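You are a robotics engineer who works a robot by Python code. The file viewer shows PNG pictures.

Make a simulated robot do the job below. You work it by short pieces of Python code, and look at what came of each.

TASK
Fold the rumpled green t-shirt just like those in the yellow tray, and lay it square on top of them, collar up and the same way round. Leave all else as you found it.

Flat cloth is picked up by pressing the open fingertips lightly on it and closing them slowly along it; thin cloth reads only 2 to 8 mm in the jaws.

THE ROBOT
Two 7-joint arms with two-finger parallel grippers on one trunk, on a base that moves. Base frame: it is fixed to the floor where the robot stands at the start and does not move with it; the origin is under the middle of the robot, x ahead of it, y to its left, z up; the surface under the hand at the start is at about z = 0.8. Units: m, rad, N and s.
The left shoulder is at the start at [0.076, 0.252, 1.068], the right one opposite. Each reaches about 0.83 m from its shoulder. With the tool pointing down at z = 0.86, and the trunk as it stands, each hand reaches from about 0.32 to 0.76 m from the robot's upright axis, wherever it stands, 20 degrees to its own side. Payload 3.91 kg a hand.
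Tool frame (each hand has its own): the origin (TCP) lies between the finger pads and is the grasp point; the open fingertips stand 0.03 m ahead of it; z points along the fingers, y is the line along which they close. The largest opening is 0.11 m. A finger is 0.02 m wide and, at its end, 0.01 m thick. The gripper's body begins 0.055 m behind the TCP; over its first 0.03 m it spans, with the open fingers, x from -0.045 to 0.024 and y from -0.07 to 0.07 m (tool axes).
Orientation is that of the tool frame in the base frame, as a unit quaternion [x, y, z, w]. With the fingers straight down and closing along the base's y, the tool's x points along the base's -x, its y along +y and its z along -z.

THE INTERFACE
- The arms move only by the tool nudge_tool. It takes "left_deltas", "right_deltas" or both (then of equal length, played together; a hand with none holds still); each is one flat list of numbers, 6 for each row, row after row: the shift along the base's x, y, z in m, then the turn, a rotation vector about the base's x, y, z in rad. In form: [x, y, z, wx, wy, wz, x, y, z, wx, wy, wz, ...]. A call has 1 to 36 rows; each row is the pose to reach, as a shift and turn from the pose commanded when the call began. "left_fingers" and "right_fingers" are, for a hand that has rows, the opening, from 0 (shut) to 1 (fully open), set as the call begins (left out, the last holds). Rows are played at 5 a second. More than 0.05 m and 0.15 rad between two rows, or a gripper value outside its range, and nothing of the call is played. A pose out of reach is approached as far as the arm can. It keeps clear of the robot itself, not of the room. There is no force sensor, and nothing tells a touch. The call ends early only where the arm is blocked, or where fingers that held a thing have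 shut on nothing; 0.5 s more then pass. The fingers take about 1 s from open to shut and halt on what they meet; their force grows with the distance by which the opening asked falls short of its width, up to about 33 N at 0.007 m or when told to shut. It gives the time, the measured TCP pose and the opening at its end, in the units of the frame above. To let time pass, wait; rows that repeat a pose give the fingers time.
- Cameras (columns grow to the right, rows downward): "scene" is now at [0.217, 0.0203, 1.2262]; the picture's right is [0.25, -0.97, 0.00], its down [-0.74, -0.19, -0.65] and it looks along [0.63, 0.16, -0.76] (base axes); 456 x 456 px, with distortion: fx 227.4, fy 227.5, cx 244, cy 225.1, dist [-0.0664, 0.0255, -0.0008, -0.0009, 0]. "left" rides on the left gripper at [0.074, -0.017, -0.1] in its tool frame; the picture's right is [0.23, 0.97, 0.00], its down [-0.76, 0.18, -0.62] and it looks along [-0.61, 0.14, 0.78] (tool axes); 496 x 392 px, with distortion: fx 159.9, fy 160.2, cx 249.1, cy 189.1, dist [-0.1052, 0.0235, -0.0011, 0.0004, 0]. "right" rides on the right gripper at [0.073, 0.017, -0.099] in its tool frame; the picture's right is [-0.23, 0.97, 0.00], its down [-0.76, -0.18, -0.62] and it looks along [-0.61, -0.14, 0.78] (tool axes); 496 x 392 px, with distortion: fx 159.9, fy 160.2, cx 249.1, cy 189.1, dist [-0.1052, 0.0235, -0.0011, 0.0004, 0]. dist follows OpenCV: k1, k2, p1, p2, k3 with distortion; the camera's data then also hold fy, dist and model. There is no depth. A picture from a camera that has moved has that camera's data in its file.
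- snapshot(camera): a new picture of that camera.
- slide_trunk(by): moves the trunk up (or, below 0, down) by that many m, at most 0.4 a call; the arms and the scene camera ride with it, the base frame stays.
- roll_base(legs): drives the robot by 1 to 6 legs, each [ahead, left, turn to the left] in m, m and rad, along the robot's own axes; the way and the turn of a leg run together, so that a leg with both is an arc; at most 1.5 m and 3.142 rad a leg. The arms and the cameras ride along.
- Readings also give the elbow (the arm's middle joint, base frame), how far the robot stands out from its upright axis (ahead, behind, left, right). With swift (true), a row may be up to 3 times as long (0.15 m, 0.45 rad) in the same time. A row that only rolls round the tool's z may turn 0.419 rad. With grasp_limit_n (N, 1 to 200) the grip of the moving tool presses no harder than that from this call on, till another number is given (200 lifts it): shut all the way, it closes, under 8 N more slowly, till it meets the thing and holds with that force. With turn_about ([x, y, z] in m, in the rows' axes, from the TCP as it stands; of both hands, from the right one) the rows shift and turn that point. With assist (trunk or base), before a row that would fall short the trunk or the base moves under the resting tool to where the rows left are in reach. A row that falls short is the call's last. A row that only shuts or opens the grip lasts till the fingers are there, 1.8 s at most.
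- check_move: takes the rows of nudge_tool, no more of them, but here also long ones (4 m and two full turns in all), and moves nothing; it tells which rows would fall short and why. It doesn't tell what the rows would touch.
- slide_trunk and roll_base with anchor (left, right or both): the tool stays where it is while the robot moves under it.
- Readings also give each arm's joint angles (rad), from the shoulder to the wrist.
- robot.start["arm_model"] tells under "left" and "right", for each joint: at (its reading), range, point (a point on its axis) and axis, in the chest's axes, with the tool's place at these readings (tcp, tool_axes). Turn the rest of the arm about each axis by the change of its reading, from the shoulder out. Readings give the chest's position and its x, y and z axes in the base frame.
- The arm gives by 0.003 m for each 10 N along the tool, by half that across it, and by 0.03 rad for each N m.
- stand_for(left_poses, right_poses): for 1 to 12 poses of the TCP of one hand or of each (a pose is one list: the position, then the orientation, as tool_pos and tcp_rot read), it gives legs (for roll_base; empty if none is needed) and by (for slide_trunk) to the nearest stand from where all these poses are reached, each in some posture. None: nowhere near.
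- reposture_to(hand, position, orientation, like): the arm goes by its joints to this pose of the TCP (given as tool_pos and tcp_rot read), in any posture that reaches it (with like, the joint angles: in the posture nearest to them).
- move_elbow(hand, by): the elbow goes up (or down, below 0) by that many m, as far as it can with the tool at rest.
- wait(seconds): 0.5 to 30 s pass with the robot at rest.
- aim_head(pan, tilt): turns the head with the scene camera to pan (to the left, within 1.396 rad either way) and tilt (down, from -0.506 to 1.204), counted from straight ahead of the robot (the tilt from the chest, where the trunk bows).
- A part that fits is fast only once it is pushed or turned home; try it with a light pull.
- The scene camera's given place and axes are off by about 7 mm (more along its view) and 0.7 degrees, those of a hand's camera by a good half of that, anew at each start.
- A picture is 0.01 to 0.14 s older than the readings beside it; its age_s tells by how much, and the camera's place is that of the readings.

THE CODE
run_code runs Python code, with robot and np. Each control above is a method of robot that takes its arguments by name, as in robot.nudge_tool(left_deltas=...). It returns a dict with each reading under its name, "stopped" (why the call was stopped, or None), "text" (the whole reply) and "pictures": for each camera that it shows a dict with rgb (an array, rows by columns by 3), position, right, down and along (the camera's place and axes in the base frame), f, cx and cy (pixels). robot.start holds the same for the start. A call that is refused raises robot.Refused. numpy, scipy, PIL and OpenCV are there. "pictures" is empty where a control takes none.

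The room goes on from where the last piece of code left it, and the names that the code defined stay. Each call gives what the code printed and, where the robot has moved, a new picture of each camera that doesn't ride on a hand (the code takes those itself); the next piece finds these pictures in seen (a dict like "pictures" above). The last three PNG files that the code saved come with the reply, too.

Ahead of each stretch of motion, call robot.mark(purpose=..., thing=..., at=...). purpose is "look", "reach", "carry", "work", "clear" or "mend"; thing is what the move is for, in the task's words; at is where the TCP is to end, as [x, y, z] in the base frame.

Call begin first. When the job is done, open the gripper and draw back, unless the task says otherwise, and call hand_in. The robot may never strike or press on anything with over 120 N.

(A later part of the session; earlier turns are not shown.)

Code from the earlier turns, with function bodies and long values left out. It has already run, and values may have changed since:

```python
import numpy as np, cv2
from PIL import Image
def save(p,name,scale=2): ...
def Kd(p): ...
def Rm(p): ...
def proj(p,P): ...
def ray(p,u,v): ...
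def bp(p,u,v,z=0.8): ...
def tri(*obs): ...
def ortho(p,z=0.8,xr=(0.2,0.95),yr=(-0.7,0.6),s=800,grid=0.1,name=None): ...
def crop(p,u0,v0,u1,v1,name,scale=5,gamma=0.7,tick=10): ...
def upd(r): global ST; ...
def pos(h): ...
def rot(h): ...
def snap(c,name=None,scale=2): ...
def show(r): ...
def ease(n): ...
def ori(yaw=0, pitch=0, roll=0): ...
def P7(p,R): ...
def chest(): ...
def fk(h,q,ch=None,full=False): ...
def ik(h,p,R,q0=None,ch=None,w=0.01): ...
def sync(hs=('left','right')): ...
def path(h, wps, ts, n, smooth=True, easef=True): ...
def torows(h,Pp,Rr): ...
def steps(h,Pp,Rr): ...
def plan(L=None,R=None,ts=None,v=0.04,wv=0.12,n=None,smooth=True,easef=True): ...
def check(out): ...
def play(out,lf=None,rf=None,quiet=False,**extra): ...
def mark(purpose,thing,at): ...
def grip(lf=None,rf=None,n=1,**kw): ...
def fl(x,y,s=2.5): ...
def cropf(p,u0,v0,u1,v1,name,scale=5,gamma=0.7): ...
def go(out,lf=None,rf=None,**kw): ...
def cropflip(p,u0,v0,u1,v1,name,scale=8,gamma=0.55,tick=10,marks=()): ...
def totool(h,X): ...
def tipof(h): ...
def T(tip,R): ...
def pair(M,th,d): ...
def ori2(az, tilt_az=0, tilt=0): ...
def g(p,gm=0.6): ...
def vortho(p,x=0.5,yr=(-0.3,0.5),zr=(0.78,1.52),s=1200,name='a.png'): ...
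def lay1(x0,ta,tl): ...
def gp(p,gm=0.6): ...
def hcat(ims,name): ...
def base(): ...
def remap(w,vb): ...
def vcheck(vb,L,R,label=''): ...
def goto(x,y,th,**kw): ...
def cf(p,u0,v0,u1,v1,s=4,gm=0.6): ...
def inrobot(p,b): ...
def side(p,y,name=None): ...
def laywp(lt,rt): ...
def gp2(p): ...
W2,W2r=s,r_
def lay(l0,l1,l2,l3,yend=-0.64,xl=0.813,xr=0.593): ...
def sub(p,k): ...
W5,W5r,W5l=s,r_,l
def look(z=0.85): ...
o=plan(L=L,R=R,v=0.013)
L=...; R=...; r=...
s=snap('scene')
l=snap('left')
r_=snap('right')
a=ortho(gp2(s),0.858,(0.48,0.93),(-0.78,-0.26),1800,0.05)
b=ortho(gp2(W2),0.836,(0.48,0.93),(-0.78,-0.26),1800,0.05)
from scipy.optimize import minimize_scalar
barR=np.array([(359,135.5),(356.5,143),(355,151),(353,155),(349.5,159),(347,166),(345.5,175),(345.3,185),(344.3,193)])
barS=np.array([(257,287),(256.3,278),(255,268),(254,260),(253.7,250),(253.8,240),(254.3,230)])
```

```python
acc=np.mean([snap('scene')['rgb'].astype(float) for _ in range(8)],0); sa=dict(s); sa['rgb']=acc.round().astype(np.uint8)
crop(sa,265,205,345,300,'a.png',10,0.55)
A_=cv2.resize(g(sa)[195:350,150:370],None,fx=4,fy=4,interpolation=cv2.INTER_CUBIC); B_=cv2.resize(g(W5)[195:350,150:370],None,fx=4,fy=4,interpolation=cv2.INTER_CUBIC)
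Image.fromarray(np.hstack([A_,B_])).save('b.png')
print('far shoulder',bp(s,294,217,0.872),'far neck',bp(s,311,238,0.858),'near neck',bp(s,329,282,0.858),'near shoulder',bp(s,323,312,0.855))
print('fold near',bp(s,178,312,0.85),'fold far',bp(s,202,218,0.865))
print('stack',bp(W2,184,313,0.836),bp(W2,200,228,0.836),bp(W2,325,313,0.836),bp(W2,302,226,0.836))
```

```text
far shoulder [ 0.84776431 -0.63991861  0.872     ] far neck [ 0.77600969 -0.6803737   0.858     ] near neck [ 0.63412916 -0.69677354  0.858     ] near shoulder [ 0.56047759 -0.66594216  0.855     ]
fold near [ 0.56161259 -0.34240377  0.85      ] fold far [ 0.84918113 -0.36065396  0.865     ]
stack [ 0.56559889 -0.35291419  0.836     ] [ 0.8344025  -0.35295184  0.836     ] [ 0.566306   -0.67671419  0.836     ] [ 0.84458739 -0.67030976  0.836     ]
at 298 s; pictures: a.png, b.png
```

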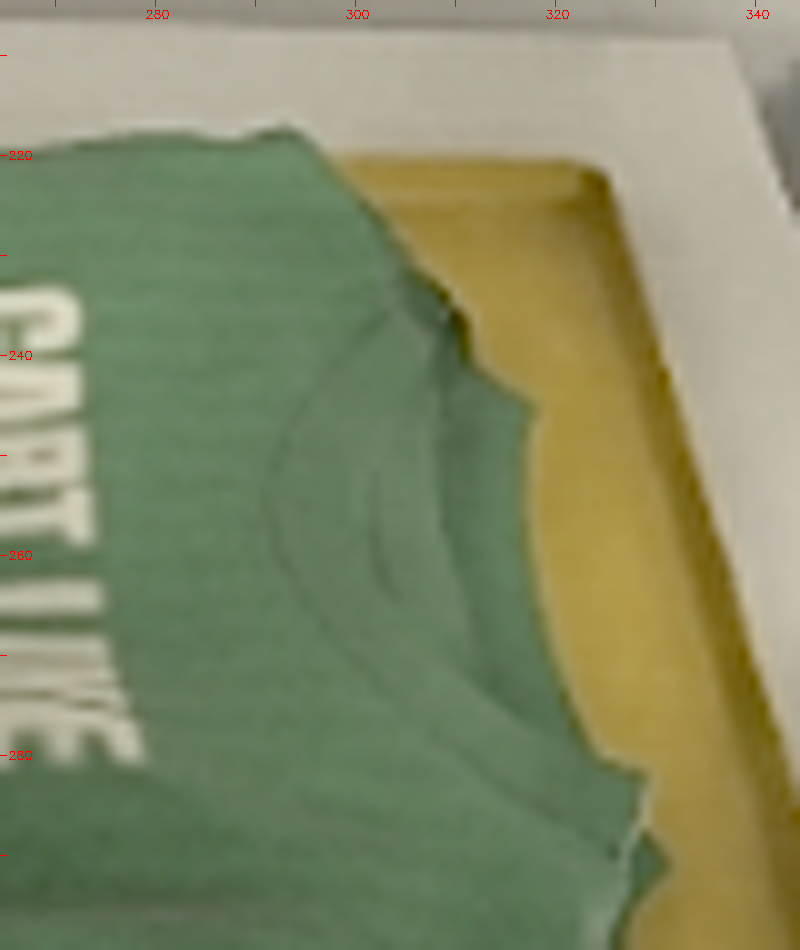

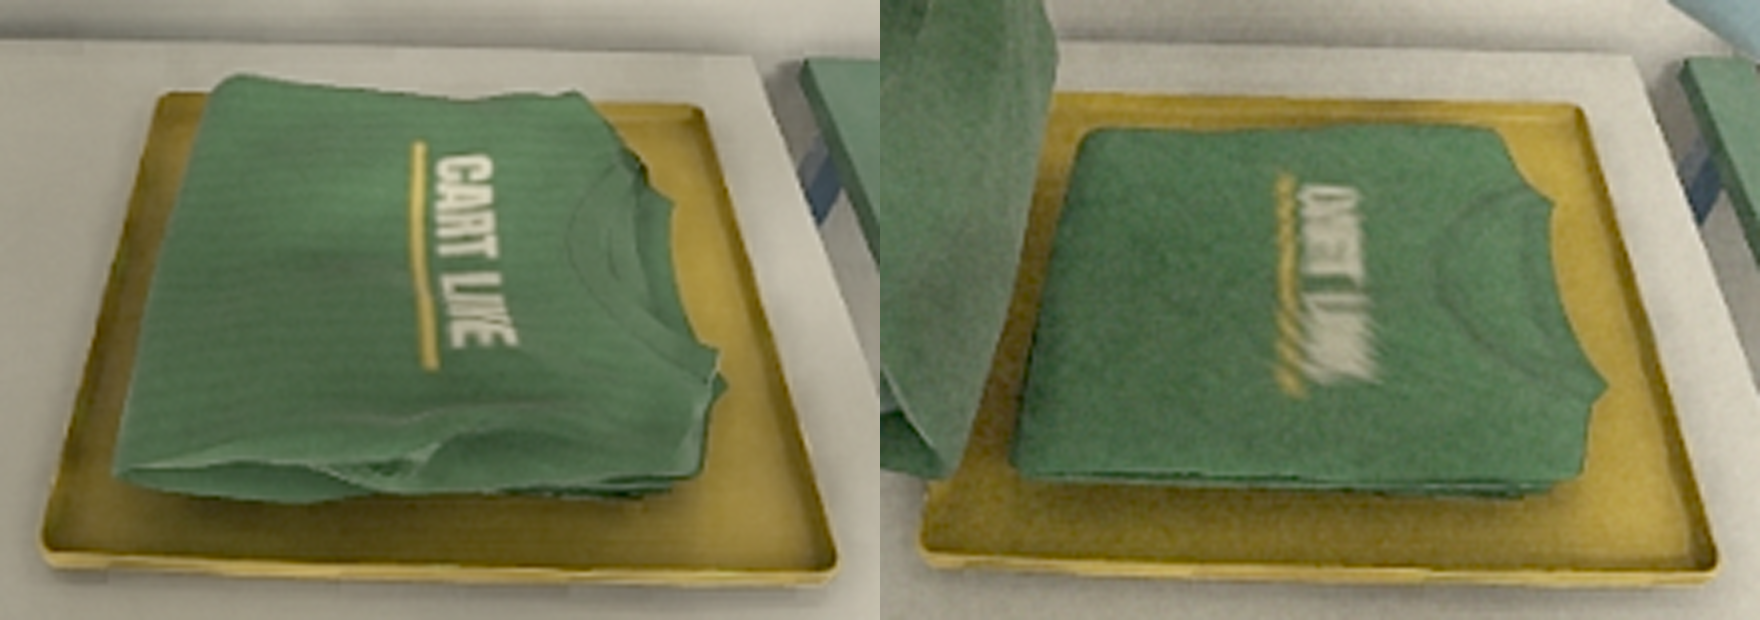

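```python
L=[T([0.58,-0.17,1.04],ori2(0,0,12))]
R=[T([0.50,-0.78,1.04],ori2(0,30,12))]
mark('clear','green t-shirt on the stack',L[-1][0])
r=go(plan(L=L,R=R,v=0.03),lf=1,rf=1,grasp_limit_n=200)
s2=snap('scene'); crop(s2,150,190,370,345,'b.png',5,0.6)
print(np.abs(s2['rgb'][205:345,155:365].astype(float)/s2['rgb'][205:345,155:365].mean()-acc[205:345,155:365]/acc[205:345,155:365].mean()).mean())
```

```text
check: 4 rows; every row is in reach
t 298.8 stopped None
left [ 0.5737 -0.1699  1.0692] w 0.11 z [ 0.21 -0.   -0.98] y [ 0.  1. -0.] q [ 2.33  1.48 -1.63  2.38  1.63 -1.65  1.05] elb [0.36 0.08 1.19]
right [ 0.4946 -0.7838  1.07  ] w 0.1096 z [ 0.18  0.1  -0.98] y [-0.01  0.99  0.1 ] q [ 1.76  1.15 -1.01  2.38 -1.48  1.7  -2.07] elb [ 0.3  -1.05  1.15]
chest [0.205, -0.483, 1.1811] base [0.1675, -0.4799, -0.142]
0.04126489539604269
at 299 s; pictures: scene, b.png
```

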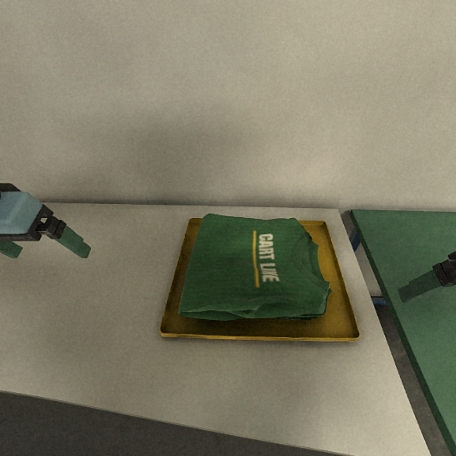

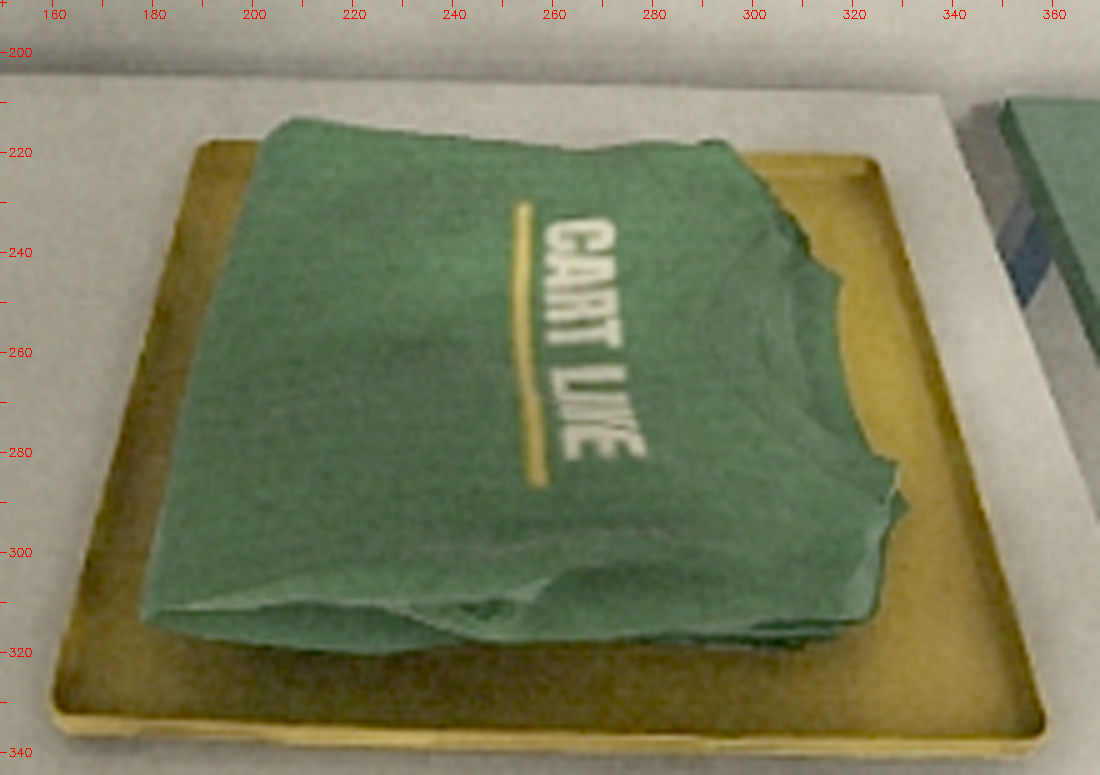

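Request:
hand_in()

```text
Handed in.
```

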